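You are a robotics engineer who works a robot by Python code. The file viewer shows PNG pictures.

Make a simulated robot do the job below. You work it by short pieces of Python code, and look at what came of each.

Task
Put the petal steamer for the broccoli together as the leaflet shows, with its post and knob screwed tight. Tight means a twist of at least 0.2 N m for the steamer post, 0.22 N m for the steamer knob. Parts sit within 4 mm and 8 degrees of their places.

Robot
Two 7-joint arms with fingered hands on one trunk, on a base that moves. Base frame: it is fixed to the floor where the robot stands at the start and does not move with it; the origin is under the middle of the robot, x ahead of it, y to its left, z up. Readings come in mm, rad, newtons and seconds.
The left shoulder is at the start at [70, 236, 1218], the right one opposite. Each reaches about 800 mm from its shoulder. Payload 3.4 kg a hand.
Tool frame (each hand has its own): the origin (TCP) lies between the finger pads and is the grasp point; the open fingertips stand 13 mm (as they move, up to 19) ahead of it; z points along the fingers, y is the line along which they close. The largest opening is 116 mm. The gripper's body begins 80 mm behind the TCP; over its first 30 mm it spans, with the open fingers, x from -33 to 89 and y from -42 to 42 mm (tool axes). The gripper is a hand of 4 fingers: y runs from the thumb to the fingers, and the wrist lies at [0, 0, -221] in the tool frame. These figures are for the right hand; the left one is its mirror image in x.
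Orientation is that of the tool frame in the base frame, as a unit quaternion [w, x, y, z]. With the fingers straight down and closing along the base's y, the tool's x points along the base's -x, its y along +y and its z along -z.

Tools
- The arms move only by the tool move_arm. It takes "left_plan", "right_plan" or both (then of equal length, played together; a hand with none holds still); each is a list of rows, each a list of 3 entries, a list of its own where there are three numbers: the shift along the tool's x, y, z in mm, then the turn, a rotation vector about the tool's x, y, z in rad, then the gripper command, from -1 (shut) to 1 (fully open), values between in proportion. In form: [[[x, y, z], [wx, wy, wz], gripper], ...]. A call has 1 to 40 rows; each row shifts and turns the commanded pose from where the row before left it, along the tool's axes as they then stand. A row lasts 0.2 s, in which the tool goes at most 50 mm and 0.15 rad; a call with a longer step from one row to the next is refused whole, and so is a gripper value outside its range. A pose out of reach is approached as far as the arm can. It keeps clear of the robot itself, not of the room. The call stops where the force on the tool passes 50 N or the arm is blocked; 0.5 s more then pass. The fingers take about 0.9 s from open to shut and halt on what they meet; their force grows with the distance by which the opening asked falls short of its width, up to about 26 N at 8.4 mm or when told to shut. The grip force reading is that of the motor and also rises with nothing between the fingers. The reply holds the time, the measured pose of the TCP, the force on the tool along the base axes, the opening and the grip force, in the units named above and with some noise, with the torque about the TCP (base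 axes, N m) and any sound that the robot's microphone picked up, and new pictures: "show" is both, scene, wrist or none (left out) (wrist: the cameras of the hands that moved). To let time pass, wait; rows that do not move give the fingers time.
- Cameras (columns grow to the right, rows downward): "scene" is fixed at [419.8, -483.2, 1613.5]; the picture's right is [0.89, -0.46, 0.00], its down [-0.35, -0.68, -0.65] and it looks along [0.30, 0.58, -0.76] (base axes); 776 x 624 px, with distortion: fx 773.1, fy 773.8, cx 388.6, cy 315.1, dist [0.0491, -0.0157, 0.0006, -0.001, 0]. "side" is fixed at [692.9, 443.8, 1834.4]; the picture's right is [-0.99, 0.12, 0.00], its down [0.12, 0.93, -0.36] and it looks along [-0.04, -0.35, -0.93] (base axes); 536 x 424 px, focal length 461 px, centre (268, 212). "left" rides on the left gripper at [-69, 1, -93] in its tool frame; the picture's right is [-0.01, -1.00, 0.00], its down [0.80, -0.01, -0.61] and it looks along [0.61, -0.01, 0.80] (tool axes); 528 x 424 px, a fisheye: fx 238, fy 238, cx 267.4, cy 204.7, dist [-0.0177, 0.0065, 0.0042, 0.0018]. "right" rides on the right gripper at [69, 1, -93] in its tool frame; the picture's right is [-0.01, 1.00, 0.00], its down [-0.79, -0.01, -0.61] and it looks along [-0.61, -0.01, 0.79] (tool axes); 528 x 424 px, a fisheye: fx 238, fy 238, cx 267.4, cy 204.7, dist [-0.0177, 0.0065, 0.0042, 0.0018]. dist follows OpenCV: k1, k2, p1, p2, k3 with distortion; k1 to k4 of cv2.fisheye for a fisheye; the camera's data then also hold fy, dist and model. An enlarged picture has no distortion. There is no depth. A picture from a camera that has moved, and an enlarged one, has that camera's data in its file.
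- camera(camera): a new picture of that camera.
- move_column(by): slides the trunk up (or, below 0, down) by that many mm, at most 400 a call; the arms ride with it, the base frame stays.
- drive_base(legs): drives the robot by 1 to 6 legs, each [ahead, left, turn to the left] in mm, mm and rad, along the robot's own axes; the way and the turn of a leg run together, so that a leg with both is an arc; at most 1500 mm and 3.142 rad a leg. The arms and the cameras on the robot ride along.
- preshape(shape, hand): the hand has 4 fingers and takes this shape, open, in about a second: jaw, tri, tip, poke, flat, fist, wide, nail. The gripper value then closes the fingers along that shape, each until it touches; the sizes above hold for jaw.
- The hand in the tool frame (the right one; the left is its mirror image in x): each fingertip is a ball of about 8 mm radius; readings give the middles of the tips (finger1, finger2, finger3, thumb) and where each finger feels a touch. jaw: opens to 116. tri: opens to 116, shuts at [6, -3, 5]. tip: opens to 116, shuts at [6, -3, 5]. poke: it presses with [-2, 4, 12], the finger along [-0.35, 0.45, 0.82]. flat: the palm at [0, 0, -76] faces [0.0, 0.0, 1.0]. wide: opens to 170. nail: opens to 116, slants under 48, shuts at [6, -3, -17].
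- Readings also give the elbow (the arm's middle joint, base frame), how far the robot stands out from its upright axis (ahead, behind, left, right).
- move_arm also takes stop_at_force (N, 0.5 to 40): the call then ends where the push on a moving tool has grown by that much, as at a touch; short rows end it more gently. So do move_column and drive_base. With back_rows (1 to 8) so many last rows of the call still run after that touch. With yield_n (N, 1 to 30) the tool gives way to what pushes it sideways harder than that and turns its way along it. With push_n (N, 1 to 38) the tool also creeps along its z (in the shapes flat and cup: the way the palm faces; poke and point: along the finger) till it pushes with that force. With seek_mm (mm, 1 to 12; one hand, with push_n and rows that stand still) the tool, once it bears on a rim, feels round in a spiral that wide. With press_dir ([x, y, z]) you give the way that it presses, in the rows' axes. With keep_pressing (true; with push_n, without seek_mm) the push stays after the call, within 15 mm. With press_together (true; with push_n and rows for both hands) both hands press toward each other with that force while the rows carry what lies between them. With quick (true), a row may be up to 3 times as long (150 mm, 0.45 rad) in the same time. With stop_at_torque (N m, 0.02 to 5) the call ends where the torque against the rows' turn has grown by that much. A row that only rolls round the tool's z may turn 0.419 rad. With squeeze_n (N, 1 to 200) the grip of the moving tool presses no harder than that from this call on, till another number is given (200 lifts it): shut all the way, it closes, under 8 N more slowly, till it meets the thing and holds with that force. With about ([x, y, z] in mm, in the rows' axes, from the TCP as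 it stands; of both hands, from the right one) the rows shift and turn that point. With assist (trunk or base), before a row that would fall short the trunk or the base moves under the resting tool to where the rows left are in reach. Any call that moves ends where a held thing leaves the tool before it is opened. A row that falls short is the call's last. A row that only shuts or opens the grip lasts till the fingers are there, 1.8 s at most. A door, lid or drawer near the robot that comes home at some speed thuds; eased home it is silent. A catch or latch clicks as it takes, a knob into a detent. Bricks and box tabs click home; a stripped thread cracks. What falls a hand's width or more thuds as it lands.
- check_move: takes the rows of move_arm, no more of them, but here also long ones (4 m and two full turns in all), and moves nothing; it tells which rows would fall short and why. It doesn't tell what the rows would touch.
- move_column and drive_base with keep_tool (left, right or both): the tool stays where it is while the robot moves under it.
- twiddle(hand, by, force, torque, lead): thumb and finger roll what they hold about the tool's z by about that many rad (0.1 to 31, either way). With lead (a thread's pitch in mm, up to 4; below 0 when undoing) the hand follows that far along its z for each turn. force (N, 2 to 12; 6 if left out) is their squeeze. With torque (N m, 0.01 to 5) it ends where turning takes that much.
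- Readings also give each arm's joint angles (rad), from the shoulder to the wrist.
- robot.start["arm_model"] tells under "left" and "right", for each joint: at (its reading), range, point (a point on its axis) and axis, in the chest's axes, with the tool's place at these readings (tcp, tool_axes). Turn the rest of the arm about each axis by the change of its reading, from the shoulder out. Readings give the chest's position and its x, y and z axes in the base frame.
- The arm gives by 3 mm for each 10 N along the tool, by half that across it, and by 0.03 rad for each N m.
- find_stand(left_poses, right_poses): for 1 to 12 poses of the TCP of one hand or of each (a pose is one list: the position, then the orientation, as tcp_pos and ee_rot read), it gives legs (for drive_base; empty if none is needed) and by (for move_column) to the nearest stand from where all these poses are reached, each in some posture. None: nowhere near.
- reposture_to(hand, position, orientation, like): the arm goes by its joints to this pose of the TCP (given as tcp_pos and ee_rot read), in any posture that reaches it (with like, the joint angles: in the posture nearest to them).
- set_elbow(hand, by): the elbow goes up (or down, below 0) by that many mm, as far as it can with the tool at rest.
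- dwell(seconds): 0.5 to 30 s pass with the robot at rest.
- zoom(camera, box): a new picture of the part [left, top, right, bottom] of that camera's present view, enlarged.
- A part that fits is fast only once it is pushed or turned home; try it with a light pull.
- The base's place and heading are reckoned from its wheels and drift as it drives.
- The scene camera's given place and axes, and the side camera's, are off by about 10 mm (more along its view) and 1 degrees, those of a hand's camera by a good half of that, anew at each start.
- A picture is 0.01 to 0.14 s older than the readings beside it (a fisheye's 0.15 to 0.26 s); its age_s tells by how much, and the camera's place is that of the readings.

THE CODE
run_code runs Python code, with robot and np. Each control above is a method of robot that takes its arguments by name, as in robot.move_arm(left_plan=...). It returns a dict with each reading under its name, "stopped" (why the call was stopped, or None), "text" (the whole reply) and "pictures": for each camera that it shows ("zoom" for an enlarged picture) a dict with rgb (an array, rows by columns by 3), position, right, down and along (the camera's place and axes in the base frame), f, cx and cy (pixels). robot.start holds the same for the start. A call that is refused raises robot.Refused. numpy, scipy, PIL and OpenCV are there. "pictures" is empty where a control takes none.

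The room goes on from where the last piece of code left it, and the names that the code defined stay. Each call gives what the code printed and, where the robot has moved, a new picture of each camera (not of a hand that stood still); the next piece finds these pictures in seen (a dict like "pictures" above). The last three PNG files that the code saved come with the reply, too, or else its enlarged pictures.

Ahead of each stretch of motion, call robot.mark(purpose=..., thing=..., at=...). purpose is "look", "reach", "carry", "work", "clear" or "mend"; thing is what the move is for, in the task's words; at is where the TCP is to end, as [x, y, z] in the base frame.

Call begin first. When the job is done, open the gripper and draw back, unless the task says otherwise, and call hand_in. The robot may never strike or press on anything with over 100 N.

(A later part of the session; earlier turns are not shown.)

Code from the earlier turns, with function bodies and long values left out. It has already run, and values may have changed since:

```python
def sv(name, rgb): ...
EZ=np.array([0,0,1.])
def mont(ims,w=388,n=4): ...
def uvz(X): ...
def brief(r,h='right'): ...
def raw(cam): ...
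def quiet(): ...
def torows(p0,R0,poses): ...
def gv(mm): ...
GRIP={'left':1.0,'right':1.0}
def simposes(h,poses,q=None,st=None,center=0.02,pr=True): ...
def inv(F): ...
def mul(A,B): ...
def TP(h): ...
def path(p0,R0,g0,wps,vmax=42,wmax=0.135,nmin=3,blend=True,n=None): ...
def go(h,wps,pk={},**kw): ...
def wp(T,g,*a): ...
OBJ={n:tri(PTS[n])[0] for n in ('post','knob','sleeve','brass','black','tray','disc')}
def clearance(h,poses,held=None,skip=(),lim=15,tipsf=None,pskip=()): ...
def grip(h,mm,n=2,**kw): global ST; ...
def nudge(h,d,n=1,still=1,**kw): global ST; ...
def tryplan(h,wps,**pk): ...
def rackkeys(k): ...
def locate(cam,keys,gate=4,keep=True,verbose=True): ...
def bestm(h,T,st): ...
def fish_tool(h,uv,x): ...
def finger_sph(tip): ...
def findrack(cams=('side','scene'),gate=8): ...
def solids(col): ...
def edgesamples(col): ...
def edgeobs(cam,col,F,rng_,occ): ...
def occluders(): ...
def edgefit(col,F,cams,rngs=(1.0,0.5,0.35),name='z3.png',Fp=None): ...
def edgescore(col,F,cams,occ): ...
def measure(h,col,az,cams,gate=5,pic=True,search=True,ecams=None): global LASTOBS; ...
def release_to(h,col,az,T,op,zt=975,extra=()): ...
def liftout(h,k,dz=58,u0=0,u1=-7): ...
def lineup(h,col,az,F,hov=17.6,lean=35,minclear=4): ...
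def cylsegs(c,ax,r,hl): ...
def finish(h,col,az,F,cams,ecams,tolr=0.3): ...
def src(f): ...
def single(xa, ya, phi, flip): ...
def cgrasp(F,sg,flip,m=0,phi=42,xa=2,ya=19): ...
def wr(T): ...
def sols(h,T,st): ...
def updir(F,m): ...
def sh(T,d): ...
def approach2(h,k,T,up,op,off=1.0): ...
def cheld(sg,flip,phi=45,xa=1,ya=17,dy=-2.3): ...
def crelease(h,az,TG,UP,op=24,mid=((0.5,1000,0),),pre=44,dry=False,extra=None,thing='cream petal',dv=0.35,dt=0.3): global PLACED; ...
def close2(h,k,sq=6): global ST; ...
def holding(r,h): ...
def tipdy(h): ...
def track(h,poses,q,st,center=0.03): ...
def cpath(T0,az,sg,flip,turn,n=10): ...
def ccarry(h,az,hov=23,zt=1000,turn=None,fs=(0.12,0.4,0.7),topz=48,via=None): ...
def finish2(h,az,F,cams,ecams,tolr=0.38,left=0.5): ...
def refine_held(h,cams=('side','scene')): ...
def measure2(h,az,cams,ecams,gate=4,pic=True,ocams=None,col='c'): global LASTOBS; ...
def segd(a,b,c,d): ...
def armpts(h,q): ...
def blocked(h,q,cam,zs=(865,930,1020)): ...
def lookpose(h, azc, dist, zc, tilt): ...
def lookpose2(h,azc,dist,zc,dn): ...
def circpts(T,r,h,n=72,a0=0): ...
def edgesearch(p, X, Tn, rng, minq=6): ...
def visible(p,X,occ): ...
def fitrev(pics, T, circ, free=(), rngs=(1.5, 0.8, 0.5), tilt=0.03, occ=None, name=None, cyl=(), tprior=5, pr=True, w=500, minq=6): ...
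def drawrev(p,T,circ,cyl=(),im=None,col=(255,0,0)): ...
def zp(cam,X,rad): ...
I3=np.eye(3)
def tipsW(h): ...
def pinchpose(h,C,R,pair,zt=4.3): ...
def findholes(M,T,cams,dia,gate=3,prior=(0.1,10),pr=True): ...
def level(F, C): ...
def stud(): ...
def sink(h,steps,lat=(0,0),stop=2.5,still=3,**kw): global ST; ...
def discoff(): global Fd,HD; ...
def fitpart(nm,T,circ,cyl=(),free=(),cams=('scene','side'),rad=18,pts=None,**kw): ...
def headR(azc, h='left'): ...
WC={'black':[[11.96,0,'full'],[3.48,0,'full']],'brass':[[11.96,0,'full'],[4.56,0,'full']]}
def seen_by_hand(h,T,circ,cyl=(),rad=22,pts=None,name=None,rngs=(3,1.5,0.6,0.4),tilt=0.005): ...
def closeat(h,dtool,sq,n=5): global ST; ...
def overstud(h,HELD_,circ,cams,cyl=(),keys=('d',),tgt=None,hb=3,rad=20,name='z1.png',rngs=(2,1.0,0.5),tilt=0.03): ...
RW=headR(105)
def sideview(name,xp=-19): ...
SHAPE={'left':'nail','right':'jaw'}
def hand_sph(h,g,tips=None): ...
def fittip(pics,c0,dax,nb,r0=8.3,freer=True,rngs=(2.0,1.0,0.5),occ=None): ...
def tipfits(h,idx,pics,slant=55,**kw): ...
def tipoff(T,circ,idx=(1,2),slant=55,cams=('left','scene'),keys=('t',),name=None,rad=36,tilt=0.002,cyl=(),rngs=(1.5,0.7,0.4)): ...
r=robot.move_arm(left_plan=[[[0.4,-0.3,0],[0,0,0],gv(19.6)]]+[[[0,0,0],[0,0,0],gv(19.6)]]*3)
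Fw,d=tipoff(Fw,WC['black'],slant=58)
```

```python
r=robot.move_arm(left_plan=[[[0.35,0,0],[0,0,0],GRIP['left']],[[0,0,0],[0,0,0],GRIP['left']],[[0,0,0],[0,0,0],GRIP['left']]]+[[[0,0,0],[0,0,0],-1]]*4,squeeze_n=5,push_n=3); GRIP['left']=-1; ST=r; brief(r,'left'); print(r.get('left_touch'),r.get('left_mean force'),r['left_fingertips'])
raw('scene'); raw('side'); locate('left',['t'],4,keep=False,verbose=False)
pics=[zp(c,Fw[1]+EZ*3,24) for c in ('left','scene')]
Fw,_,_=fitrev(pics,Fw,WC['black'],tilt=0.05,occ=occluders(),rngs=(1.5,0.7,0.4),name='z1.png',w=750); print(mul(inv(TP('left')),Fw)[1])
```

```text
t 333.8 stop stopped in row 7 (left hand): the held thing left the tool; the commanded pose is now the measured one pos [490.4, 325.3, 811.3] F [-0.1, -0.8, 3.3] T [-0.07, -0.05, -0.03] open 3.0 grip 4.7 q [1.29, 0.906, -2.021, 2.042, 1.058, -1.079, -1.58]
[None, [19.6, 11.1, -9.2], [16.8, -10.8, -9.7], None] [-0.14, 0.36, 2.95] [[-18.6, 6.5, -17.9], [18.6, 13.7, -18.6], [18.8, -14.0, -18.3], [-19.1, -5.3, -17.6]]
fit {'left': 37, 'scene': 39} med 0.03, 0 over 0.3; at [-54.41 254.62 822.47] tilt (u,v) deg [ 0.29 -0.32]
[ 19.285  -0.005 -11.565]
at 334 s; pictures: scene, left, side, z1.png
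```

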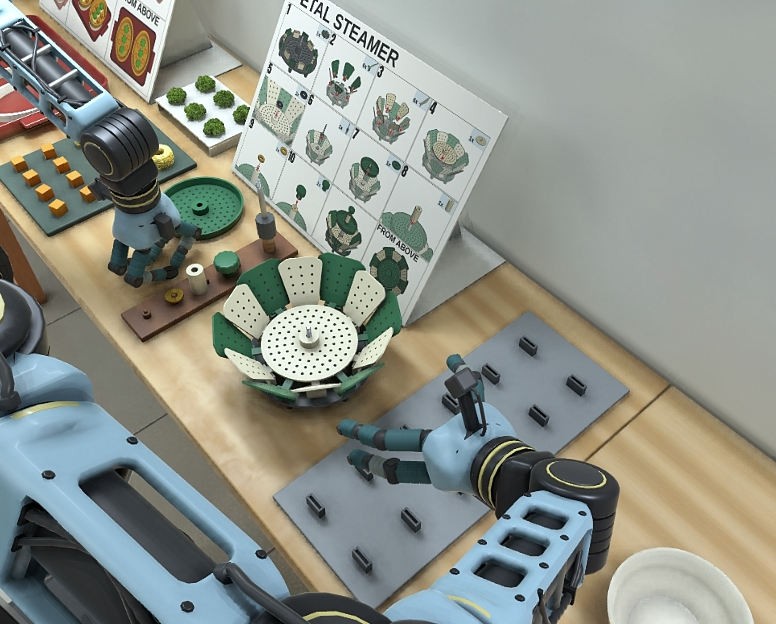

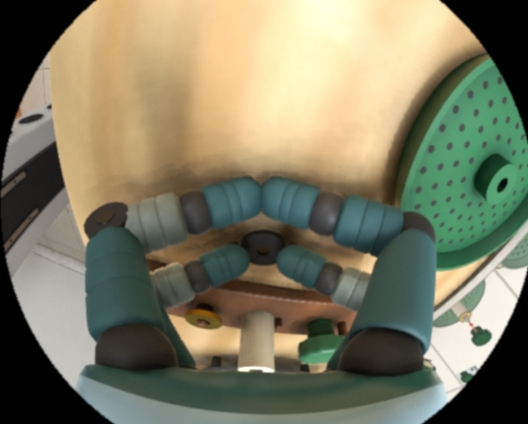

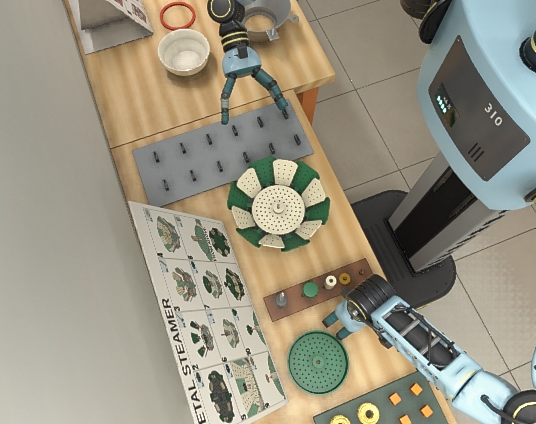

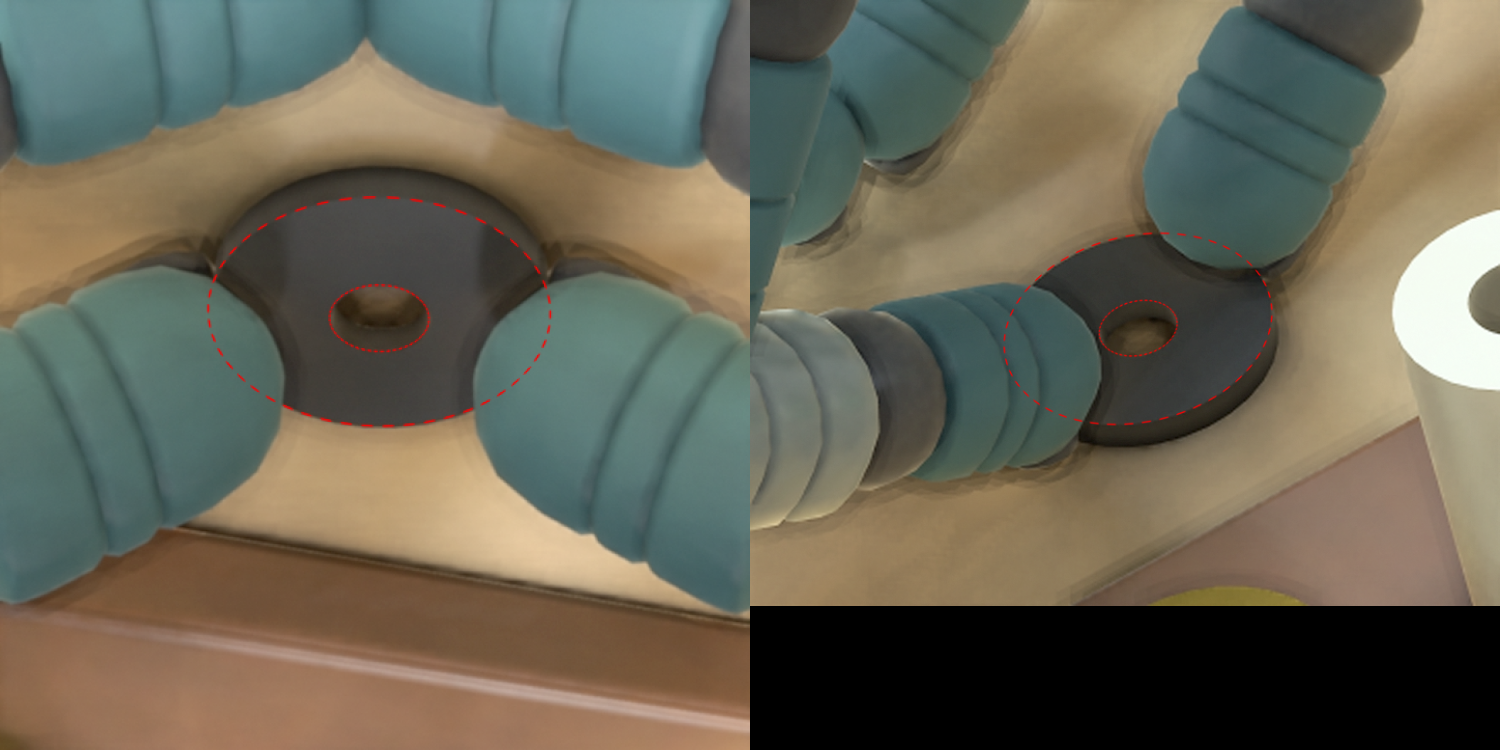

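```python
def wlook(F,circ,cams=('left','scene'),keys=('t',),rad=24,name='z1.png',tilt=0.08,rngs=(2,1.0,0.4),cyl=()):
    raw('scene'); raw('side')
    try: locate('left',list(keys),4,keep=False,verbose=False)
    except Exception: print('no fix left')
    pics=[zp(c,F[1]+EZ*1,rad) for c in cams]
    F,_,_=fitrev(pics,F,circ,cyl=cyl,tilt=tilt,occ=occluders(),rngs=rngs,name=name,w=1500//len(pics)); print('in the tool',mul(inv(TP('left')),F)[1].round(2)); return F
HW_=mul(inv(TP('left')),Fw)
r=nudge('left',EZ*9,n=2,still=3); print(r.get('left_touch'),r.get('left_mean force'),r['left_fingertips'])
raw('left'); Fw=wlook(mul(TP('left'),HW_),WC['black'])
```

```text
t 334.9 stop None pos [489.4, 326.4, 819.5] F [-0.2, 0.4, 0.4] T [0.0, 0.0, 0.02] open 2.2 grip 4.4 q [1.306, 0.92, -2.012, 2.063, 1.072, -1.098, -1.583]
[None, [19.1, 11.1, -9.0], [19.1, -10.8, -9.2], None] [-0.39, 0.04, 0.07] [[-18.6, 6.5, -17.9], [18.6, 13.7, -18.6], [18.8, -14.0, -18.3], [-19.1, -5.3, -17.6]]
fit {'left': 37, 'scene': 44} med 0.01, 0 over 0.3; at [-53.47 255.13 829.86] tilt (u,v) deg [-0.33  1.38]
in the tool [ 19.61  -0.12 -10.53]
at 335 s; pictures: scene, left, side, z1.png
```

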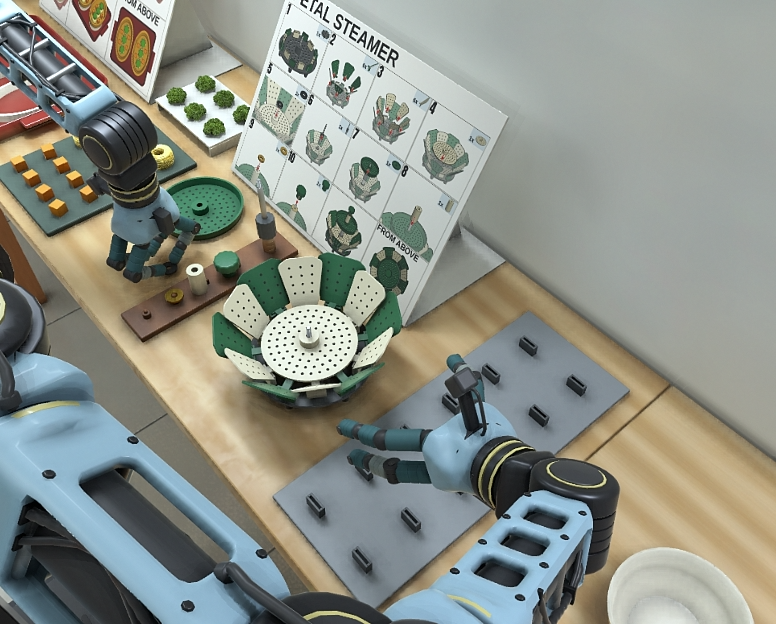

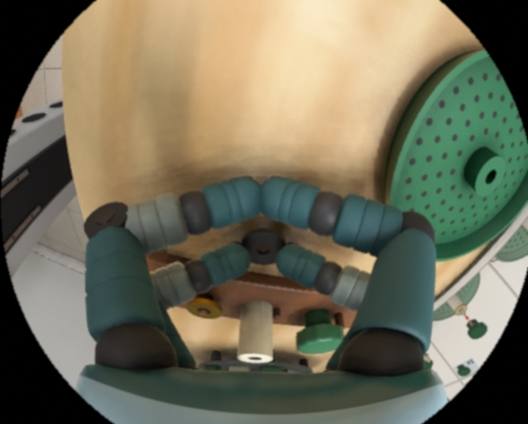

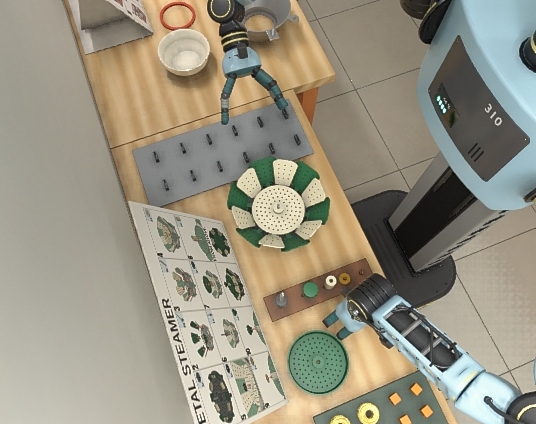

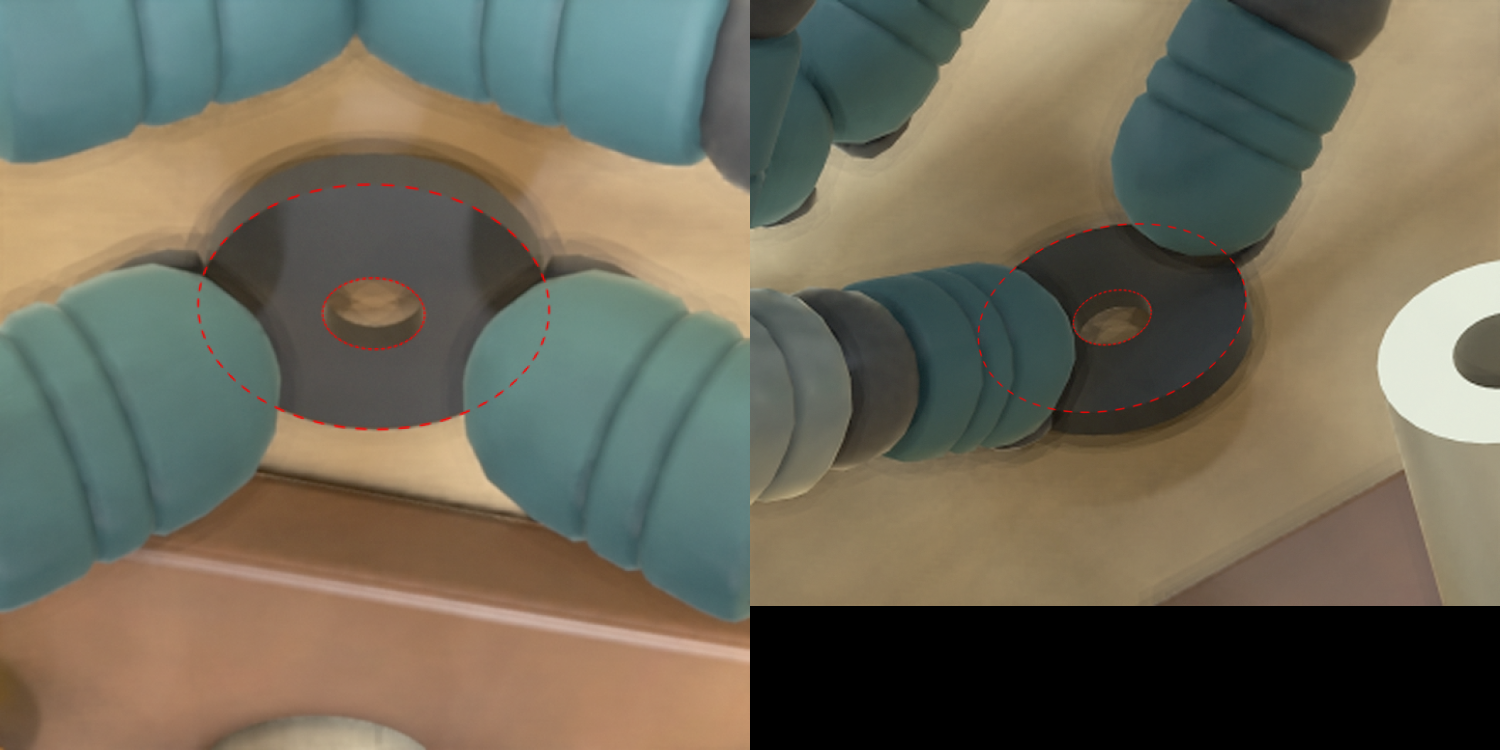

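```python
HW_=mul(inv(TP('left')),Fw)
r=nudge('left',EZ*16,n=2,still=4); print(r.get('left_touch'),r.get('left_mean force'),r['left_fingertips'])
raw('left'); Fw=wlook(mul(TP('left'),HW_),WC['black'])
a=zp('left',Fw[1],24); F1,_,_=fitrev([a],Fw,WC['black'],tilt=0.08,occ=occluders(),rngs=(0.8,0.4)); print(mul(inv(TP('left')),F1)[1])
```

```text
t 336.2 stop None pos [489.0, 326.5, 835.6] F [0.0, 0.6, 0.1] T [0.01, 0.02, 0.04] open 2.2 grip 4.9 q [1.332, 0.944, -1.998, 2.107, 1.093, -1.131, -1.583]
[None, [18.7, 10.4, -8.6], [18.7, -11.1, -9.0], None] [-0.03, 0.16, 0.02] [[-18.6, 6.5, -17.9], [18.6, 13.7, -18.6], [18.8, -14.0, -18.3], [-19.1, -5.3, -17.6]]
fit {'left': 25, 'scene': 28} med 0.10, 9 over 0.3; at [-54.53 255.33 844.97] tilt (u,v) deg [2.48 1.06]
in the tool [ 19.04  -0.48 -10.23]
fit {'left': 32} med 0.02, 5 over 0.3; at [-54.84 255.23 845.72] tilt (u,v) deg [0.33 0.63]
[ 19.052  -0.158 -10.987]
at 336 s; pictures: scene, left, side, z1.png
```

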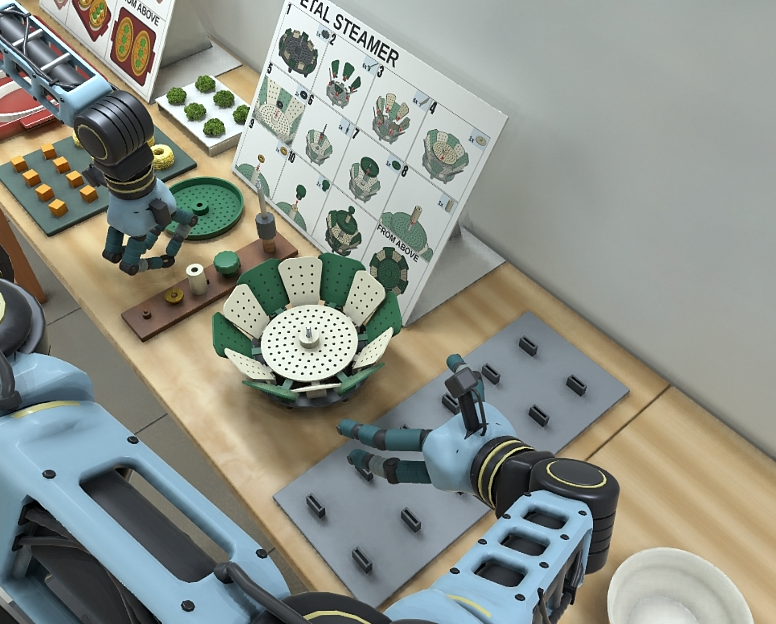

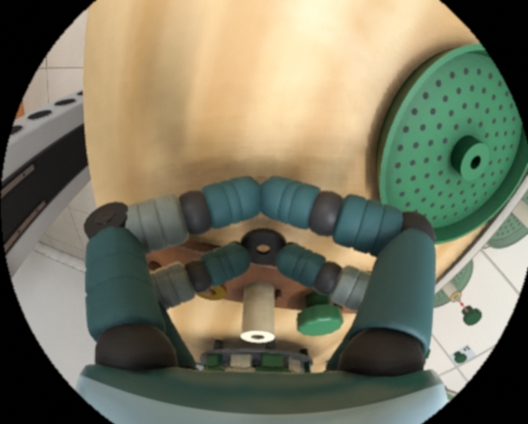

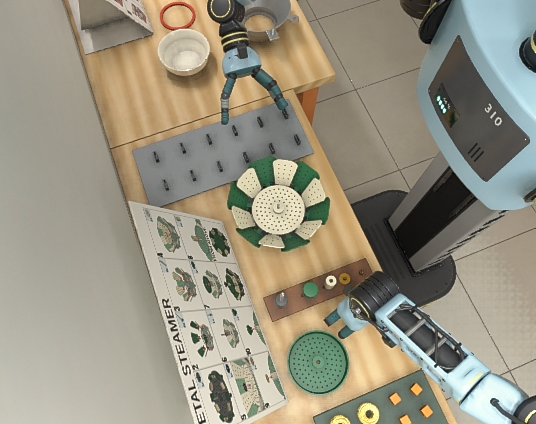

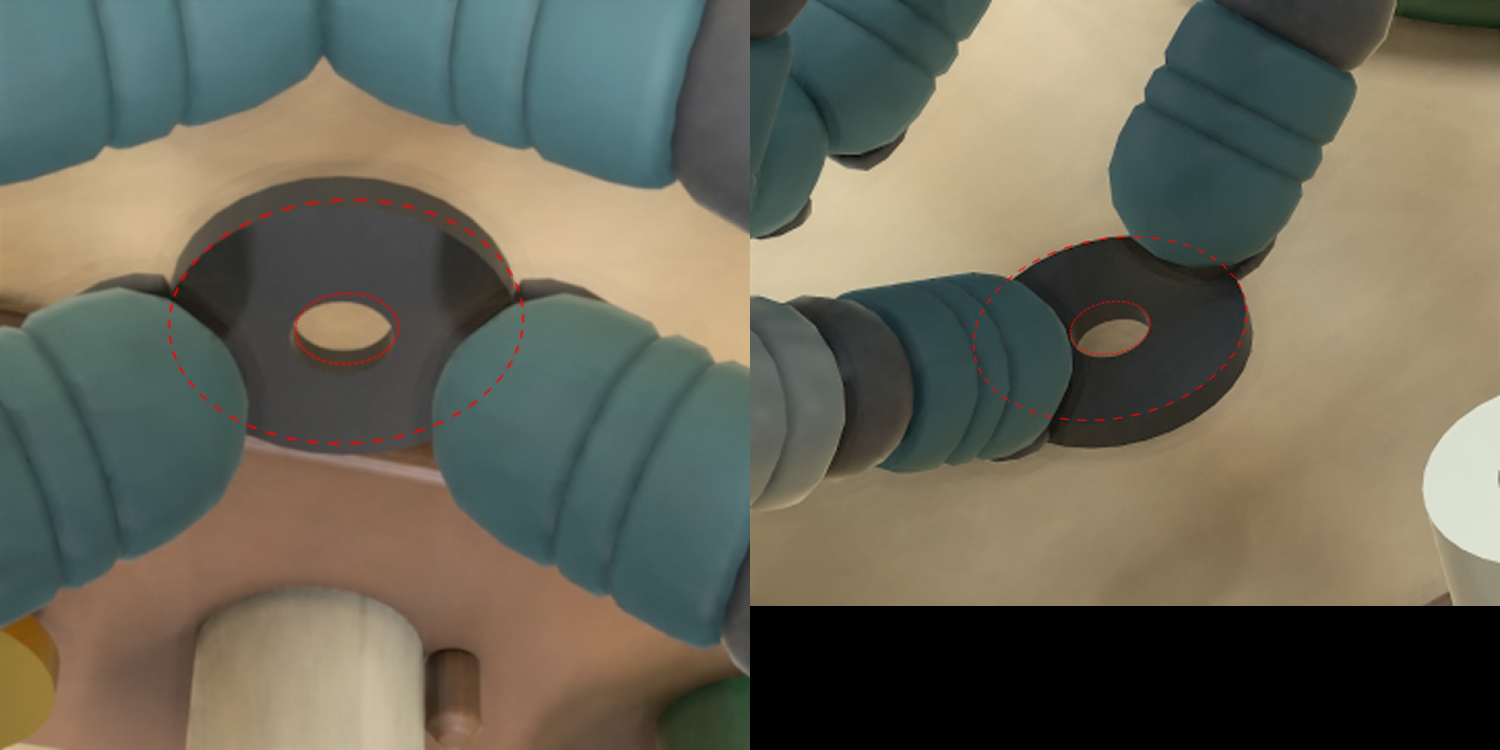

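```python
HW_=(TP('left')[0].T@I3,np.array([19.6,-0.1,-10.55])); T0=TP('left')
TI=(RW,stud()+EZ*(3+4.5)-RW@HW_[1])
robot.mark(purpose="carry", thing="black washer", at=[float(x) for x in TI[1]-EZ*20])
w=[(T0[1]+(TI[1]-T0[1])*[0.05,0.05,0]+EZ*55,RW,-1),(T0[1]+(TI[1]-T0[1])*[0.35,0.35,0]+EZ*98,RW,-1),(T0[1]+(TI[1]-T0[1])*[0.85,0.85,0]+EZ*98,RW,-1),wp(sh(TI,EZ*22),-1),wp(TI,-1,2.2)]
ok,t,PS=tryplan('left',w,vmax=36); print(ok,t); q=simposes('left',PS,pr=False); print(q.round(2)); c=clearance('left',[(p,R,gv(12)) for p,R,g in PS],lim=28,skip=['disc','stud'])
WB=WC['black']+[[11.96,-3,'near']]
if ok and min([v[0] for k,v in c.items() if k[1]!='table']+[99])>10:
    r=go('left',w,pk=dict(vmax=36),still=4); print(r['left_fingertips'],r.get('left_touch'))
    if r['stopped'] is None: Fw,d=overstud('left',HW_,WB,['left','scene','right','side'])
```

```text
True every row is in reach
[ 1.35  0.05 -1.78  1.47  1.37 -1.34 -1.42]
left clearances {}
t 339.7 stop None pos [602.4, 88.2, 889.9] F [0.1, -0.5, -0.3] T [-0.02, 0.01, -0.02] open 1.9 grip 5.1 q [1.358, 0.056, -1.78, 1.48, 1.37, -1.335, -1.414]
[[-18.6, 6.5, -17.9], [18.6, 13.7, -18.6], [18.8, -14.0, -18.3], [-19.1, -5.3, -17.6]] [None, [18.7, 11.4, -9.2], [19.1, -10.9, -8.6], None]
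fit {'left': 76, 'scene': 51, 'right': 60} med 0.03, 7 over 0.3; at [  1.64  -2.29 900.03] tilt (u,v) deg [-0.42  1.44]
bottom from the tip (u,v,z) [ 0.52 -1.18  4.82] in the tool [ 19.52  -0.35 -10.54]
at 340 s; pictures: scene, left, side, z1.png
```

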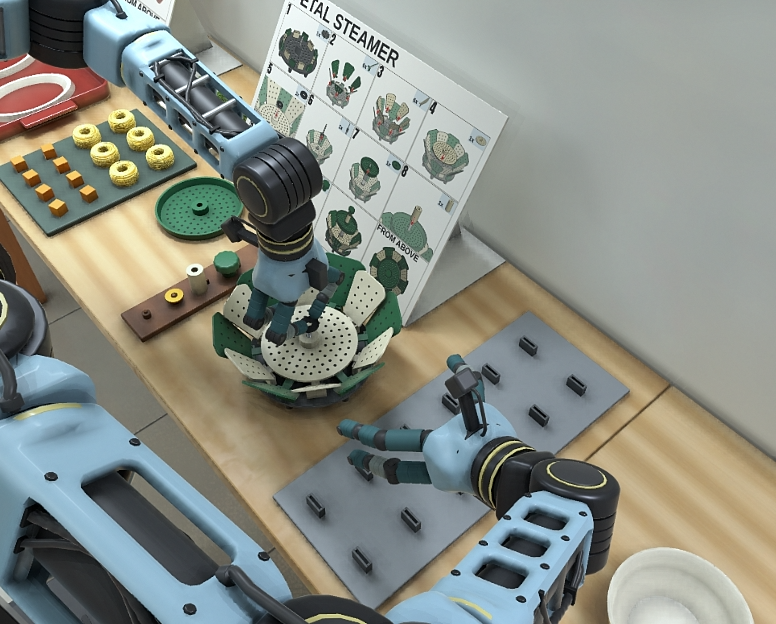

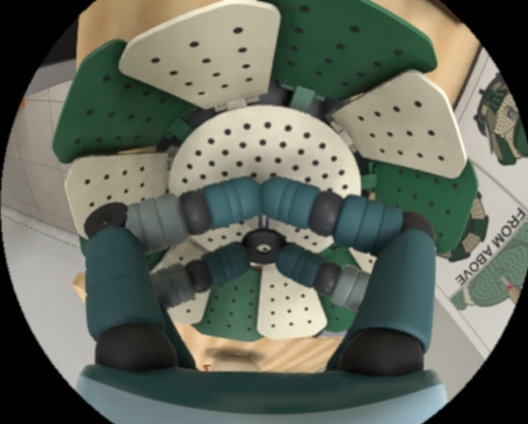

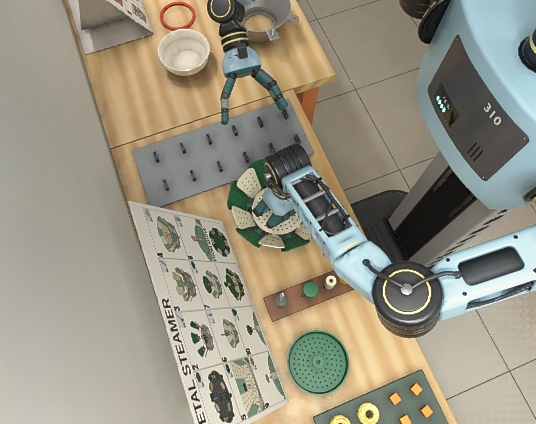

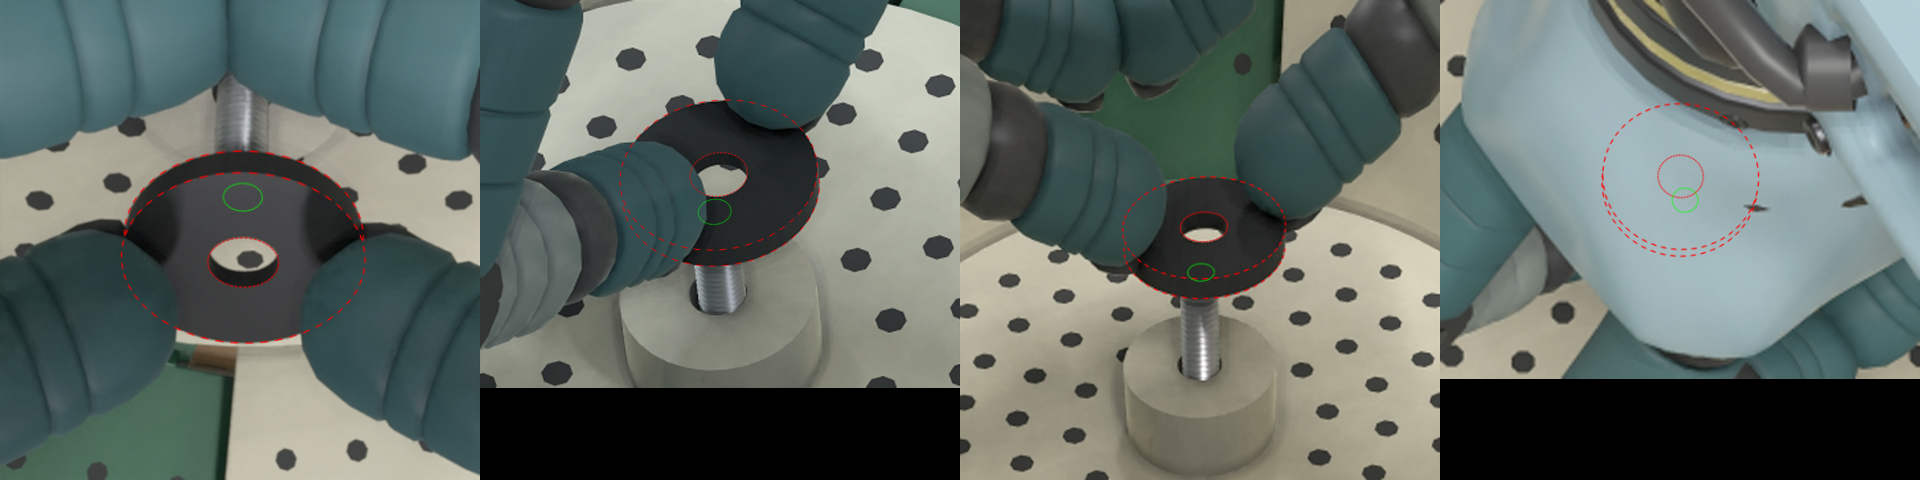

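```python
HW_=mul(inv(TP('left')),Fw)
r=nudge('left',[-d[0]*0.8,-d[1]*0.8,1.6-d[2]],n=2,still=4)
Fw,d=overstud('left',HW_,WB,['left','scene','right'])
if np.hypot(d[0],d[1])<0.8:
    tot=d[2]+16.0-1.0
    r=sink('left',[0.8,1.0,1.2,1.5]+[(tot-4.5)/4]*4,lat=-d[:2]*0.4,stop=2.0)
    Fw,d=overstud('left',HW_,WB,['left','scene','right'])
```

```text
t 341.0 stop None pos [601.0, 91.7, 887.4] F [-0.9, -0.3, 0.1] T [0.01, 0.02, 0.03] open 1.9 grip 4.9 q [1.353, 0.061, -1.785, 1.487, 1.365, -1.33, -1.412]
fit {'left': 73, 'scene': 53, 'right': 57} med 0.03, 10 over 0.3; at [  0.5   -0.31 896.81] tilt (u,v) deg [-0.57  1.74]
bottom from the tip (u,v,z) [-0.6   0.78  1.6 ] in the tool [ 19.59  -0.36 -10.54]
at 341 s; pictures: scene, left, side, z1.png
```

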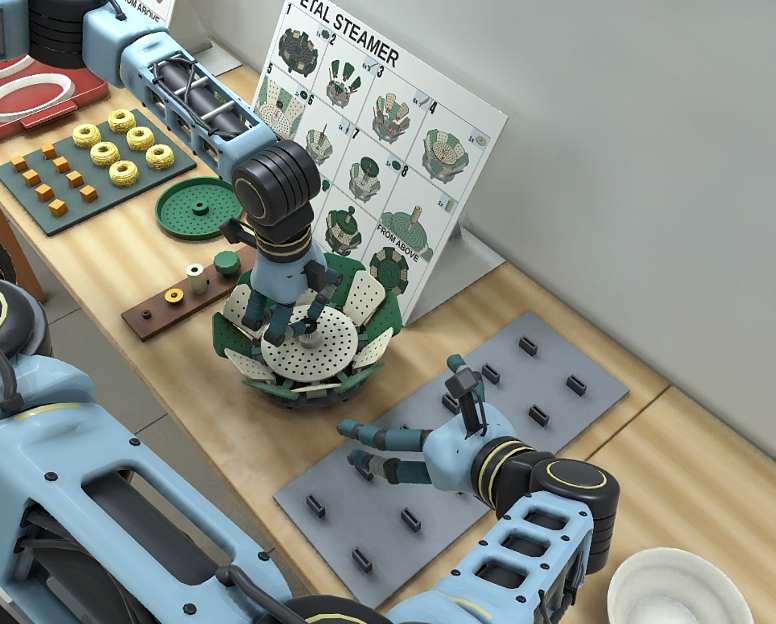

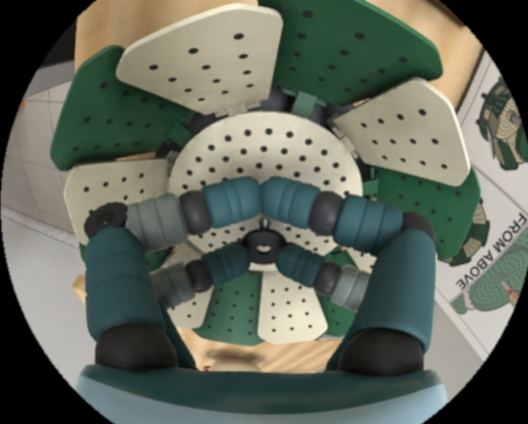

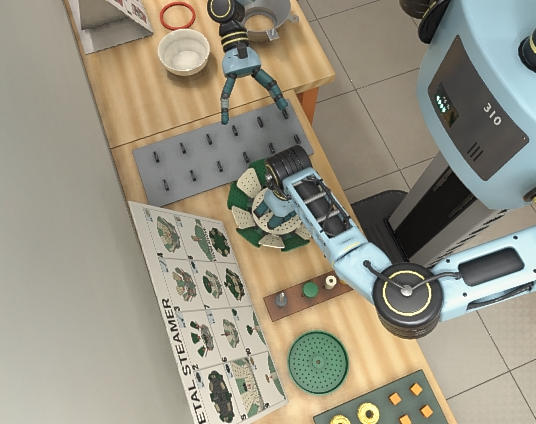

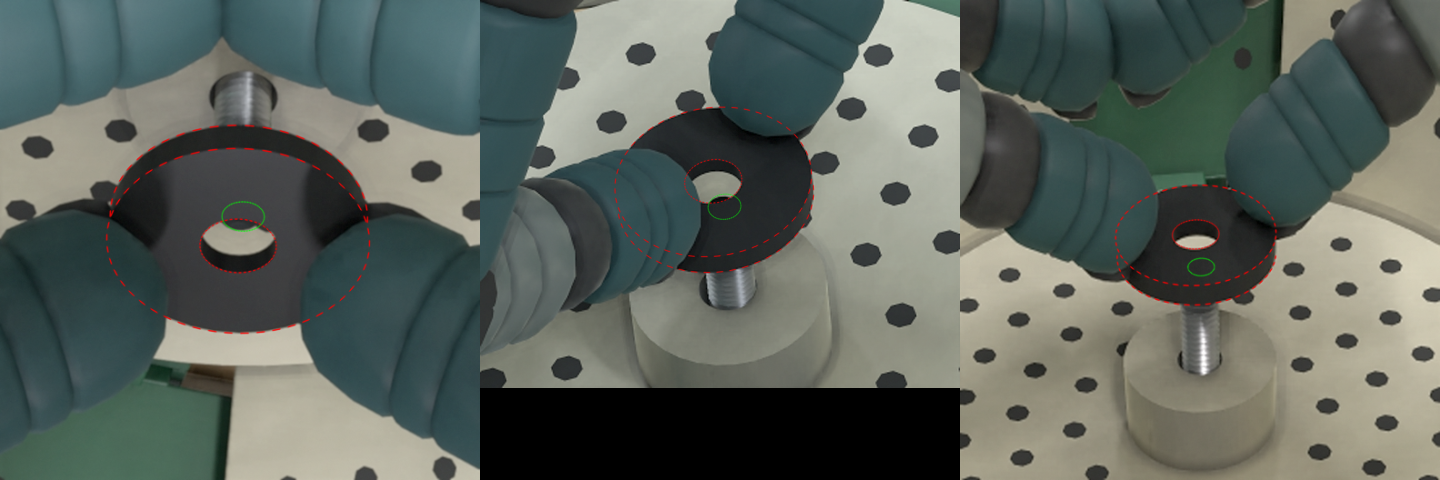

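```python
tot=d[2]+16.0-1.2
r=sink('left',[0.3,0.7,1.0,1.2,1.5]+[(tot-4.7)/4]*4,lat=-d[:2]*0.45,stop=2.0)
Fw,d=overstud('left',HW_,WB,['left','scene','right'])
```

```text
t 343.6 stop None pos [602.1, 89.3, 872.6] F [-0.6, 0.0, -0.4] T [-0.01, -0.02, -0.02] open 1.9 grip 5.4 q [1.323, 0.045, -1.801, 1.447, 1.346, -1.306, -1.426]
mean force [-0.97, 0.47, 0.38] [None, [18.4, 11.3, -9.2], [19.2, -11.7, -9.0], None]
fit {'left': 76, 'scene': 55, 'right': 54} med 0.19, 59 over 0.3; at [  1.33  -1.56 880.43] tilt (u,v) deg [-1.21 -2.36]
bottom from the tip (u,v,z) [  0.25  -0.26 -14.78] in the tool [19.69  0.06 -9.45]
at 344 s; pictures: scene, left, side, z1.png
```

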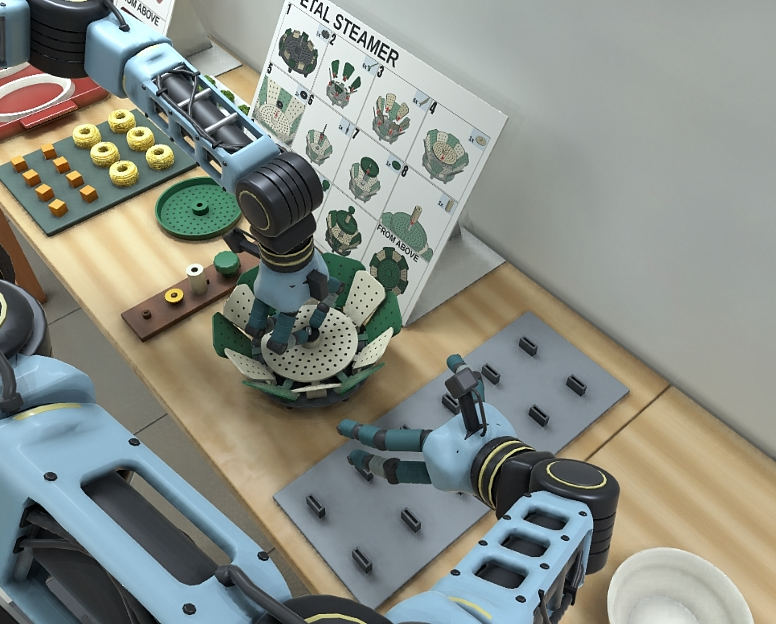

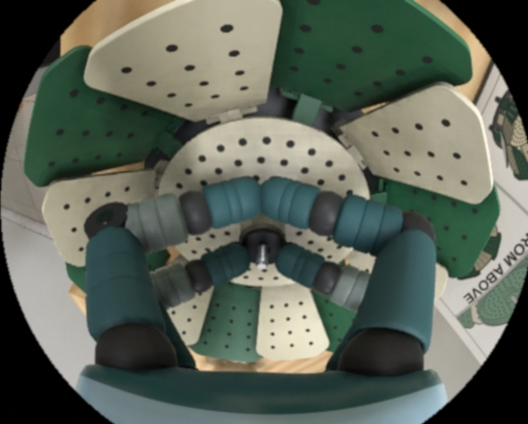

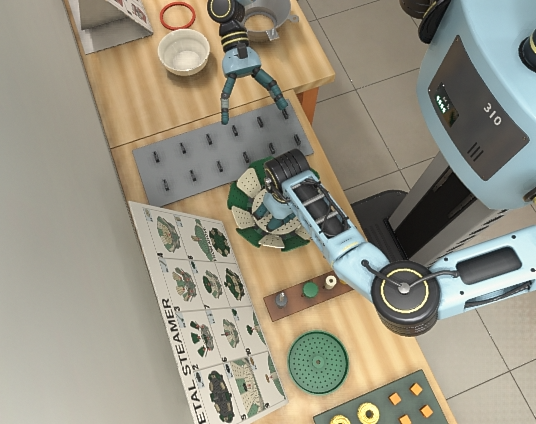

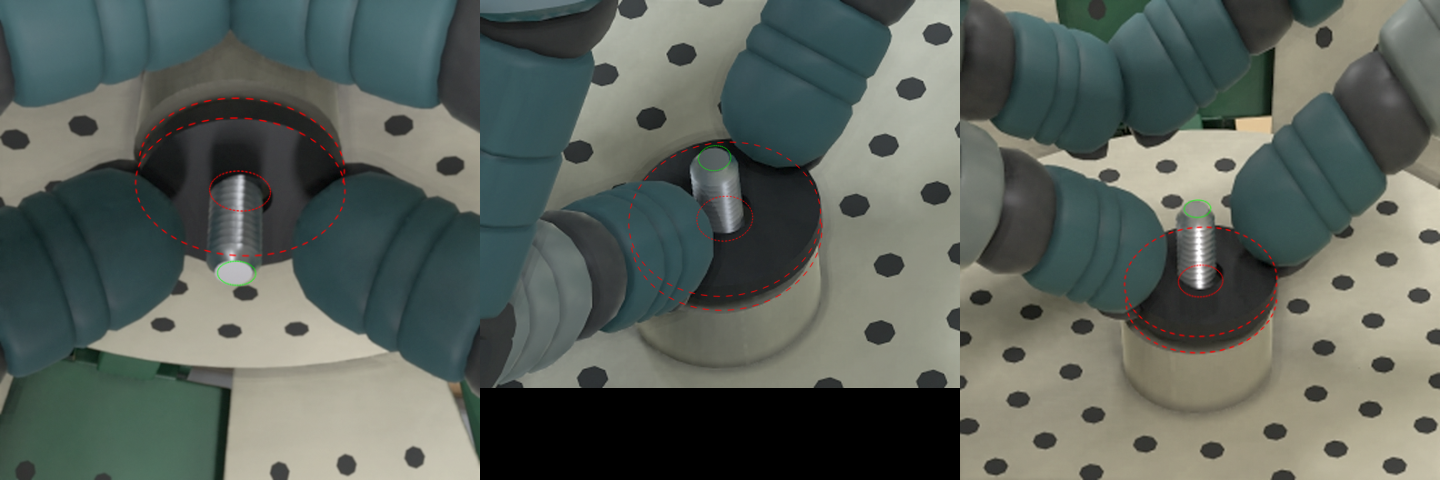

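```python
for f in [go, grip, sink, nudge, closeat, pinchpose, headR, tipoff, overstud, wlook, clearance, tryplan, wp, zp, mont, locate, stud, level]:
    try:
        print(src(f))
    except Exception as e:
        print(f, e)
print(GRIP, SHAPE)
print(uvz(TP('left')[:3,3]) if hasattr(TP('left'),'shape') else TP('left'))
```

```text
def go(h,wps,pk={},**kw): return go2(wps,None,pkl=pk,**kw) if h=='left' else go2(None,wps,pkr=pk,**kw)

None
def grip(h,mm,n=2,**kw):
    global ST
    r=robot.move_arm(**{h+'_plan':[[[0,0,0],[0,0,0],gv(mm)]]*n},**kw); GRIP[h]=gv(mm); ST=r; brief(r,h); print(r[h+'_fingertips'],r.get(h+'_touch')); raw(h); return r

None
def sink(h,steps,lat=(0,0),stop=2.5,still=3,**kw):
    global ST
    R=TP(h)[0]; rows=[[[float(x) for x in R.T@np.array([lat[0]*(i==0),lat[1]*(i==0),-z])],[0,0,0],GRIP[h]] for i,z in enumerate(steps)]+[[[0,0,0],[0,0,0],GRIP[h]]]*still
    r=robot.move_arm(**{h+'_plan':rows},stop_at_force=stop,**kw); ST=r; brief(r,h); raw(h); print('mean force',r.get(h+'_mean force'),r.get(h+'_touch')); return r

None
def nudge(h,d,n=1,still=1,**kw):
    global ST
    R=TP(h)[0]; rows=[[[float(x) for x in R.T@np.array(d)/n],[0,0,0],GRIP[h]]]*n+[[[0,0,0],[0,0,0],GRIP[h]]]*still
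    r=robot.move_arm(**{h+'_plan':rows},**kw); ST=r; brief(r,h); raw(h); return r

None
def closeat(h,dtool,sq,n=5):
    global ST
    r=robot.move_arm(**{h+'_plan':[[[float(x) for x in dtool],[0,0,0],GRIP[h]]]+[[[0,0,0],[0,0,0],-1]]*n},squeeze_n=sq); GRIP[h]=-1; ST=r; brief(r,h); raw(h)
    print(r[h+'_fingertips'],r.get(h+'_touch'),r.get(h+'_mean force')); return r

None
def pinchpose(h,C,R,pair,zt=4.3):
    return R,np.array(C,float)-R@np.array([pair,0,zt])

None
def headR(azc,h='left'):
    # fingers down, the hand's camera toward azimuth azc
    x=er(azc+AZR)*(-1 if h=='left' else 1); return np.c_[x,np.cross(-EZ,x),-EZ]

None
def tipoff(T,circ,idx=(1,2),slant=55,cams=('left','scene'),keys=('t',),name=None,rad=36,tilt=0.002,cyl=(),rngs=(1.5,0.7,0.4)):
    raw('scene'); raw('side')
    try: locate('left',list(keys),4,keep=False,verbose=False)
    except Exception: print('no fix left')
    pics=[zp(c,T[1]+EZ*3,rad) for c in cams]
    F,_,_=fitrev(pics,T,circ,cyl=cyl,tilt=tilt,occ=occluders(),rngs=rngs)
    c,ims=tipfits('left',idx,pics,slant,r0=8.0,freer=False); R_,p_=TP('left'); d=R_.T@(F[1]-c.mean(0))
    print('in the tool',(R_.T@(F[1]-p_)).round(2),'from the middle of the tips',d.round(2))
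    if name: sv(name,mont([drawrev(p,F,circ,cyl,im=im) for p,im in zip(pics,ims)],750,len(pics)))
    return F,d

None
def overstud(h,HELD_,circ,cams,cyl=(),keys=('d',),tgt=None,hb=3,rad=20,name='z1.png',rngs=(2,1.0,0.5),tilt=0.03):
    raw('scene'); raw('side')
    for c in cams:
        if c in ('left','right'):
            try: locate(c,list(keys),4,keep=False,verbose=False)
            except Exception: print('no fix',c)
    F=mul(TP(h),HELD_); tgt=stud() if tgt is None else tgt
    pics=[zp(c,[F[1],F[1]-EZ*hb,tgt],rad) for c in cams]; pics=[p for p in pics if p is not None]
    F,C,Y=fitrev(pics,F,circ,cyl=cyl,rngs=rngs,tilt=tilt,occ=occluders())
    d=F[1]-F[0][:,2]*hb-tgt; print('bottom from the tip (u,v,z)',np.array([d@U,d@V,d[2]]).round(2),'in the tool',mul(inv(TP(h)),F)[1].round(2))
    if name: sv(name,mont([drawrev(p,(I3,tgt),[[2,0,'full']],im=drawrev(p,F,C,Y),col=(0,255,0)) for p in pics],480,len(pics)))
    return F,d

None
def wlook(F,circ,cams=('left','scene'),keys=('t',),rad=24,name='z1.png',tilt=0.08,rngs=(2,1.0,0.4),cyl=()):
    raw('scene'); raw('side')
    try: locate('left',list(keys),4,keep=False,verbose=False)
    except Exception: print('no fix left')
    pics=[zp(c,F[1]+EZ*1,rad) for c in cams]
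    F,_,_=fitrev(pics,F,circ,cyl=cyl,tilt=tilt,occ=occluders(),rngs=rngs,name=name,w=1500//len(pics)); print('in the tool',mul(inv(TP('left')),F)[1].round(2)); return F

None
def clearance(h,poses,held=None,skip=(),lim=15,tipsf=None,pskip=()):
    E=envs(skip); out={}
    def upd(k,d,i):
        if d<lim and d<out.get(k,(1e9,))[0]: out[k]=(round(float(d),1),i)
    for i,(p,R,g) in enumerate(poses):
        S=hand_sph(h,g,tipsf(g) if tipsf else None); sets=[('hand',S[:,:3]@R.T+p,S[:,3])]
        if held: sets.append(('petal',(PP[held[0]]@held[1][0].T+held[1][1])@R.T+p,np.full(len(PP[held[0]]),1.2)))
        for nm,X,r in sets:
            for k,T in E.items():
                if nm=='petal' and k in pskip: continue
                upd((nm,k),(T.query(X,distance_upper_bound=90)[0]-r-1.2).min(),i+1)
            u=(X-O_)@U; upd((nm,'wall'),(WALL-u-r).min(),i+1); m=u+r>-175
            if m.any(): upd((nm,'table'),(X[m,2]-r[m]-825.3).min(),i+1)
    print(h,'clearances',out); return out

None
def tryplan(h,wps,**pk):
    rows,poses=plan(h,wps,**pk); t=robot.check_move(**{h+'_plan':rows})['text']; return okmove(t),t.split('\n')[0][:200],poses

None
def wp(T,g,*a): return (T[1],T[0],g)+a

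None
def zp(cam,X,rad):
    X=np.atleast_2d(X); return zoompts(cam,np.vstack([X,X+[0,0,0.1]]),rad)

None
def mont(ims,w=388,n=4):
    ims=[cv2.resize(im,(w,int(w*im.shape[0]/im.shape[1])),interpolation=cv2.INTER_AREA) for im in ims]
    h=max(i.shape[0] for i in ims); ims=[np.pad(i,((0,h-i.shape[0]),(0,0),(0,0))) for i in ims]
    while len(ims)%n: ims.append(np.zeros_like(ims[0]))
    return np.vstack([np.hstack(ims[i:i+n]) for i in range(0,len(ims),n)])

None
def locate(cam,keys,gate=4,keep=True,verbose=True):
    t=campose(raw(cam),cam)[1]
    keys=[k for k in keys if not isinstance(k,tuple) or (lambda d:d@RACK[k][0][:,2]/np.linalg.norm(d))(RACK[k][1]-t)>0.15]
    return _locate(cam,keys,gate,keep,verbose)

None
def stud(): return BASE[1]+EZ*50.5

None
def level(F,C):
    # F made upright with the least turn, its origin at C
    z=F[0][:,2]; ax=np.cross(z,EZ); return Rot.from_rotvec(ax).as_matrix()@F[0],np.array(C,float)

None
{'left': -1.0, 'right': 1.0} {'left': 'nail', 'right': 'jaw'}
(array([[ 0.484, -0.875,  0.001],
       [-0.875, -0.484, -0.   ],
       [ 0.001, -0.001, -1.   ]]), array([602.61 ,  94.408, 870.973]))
at 344 s; pictures: none, as the robot has not moved
```

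```python
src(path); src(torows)
print(OBJ['post'], uvz(OBJ['post'][1]) if isinstance(OBJ['post'],tuple) else '')
print(ST['left_joint angles'], ST['left_fingertips'])
print(TP('right')[0].round(2), uvz(TP('right')[1]))
for j in robot.start['arm_model']['left']['joints'] if 'joints' in robot.start['arm_model']['left'] else []: print(j)
print(robot.start['arm_model']['left'].keys() if hasattr(robot.start['arm_model']['left'],'keys') else robot.start['arm_model']['left'])
sv('z1.png',mont([raw(c)['rgb'] for c in ('scene','side','left','right')],700,2))
```

```text
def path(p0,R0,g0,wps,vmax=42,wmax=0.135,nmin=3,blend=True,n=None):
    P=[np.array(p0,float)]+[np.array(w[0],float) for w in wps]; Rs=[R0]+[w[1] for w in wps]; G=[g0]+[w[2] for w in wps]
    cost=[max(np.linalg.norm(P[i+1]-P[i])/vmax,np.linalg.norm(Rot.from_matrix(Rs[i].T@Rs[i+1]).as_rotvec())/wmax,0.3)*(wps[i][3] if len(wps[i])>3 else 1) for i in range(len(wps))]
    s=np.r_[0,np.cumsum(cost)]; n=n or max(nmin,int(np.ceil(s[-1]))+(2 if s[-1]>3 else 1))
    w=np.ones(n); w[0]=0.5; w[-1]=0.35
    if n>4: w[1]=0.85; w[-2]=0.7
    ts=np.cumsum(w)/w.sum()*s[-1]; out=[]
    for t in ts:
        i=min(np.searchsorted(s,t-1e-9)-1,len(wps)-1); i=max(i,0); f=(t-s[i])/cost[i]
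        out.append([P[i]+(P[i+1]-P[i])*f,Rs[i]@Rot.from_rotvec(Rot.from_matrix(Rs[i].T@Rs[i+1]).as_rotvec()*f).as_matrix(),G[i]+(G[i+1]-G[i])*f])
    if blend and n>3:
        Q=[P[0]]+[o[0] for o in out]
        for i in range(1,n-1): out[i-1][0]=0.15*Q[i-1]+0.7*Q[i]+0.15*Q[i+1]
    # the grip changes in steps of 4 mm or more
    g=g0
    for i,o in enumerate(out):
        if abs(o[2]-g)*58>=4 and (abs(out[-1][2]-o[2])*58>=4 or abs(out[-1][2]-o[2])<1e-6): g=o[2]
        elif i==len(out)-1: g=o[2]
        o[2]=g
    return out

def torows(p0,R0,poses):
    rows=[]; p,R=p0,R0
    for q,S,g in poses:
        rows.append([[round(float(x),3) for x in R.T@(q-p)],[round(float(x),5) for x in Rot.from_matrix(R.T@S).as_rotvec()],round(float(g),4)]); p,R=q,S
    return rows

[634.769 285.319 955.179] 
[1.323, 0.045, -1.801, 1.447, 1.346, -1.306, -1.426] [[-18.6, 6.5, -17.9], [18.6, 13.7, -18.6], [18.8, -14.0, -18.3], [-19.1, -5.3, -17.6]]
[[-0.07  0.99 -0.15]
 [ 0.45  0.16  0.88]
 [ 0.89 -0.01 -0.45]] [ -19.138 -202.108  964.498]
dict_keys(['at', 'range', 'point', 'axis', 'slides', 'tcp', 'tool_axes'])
at 344 s; pictures: z1.png
```

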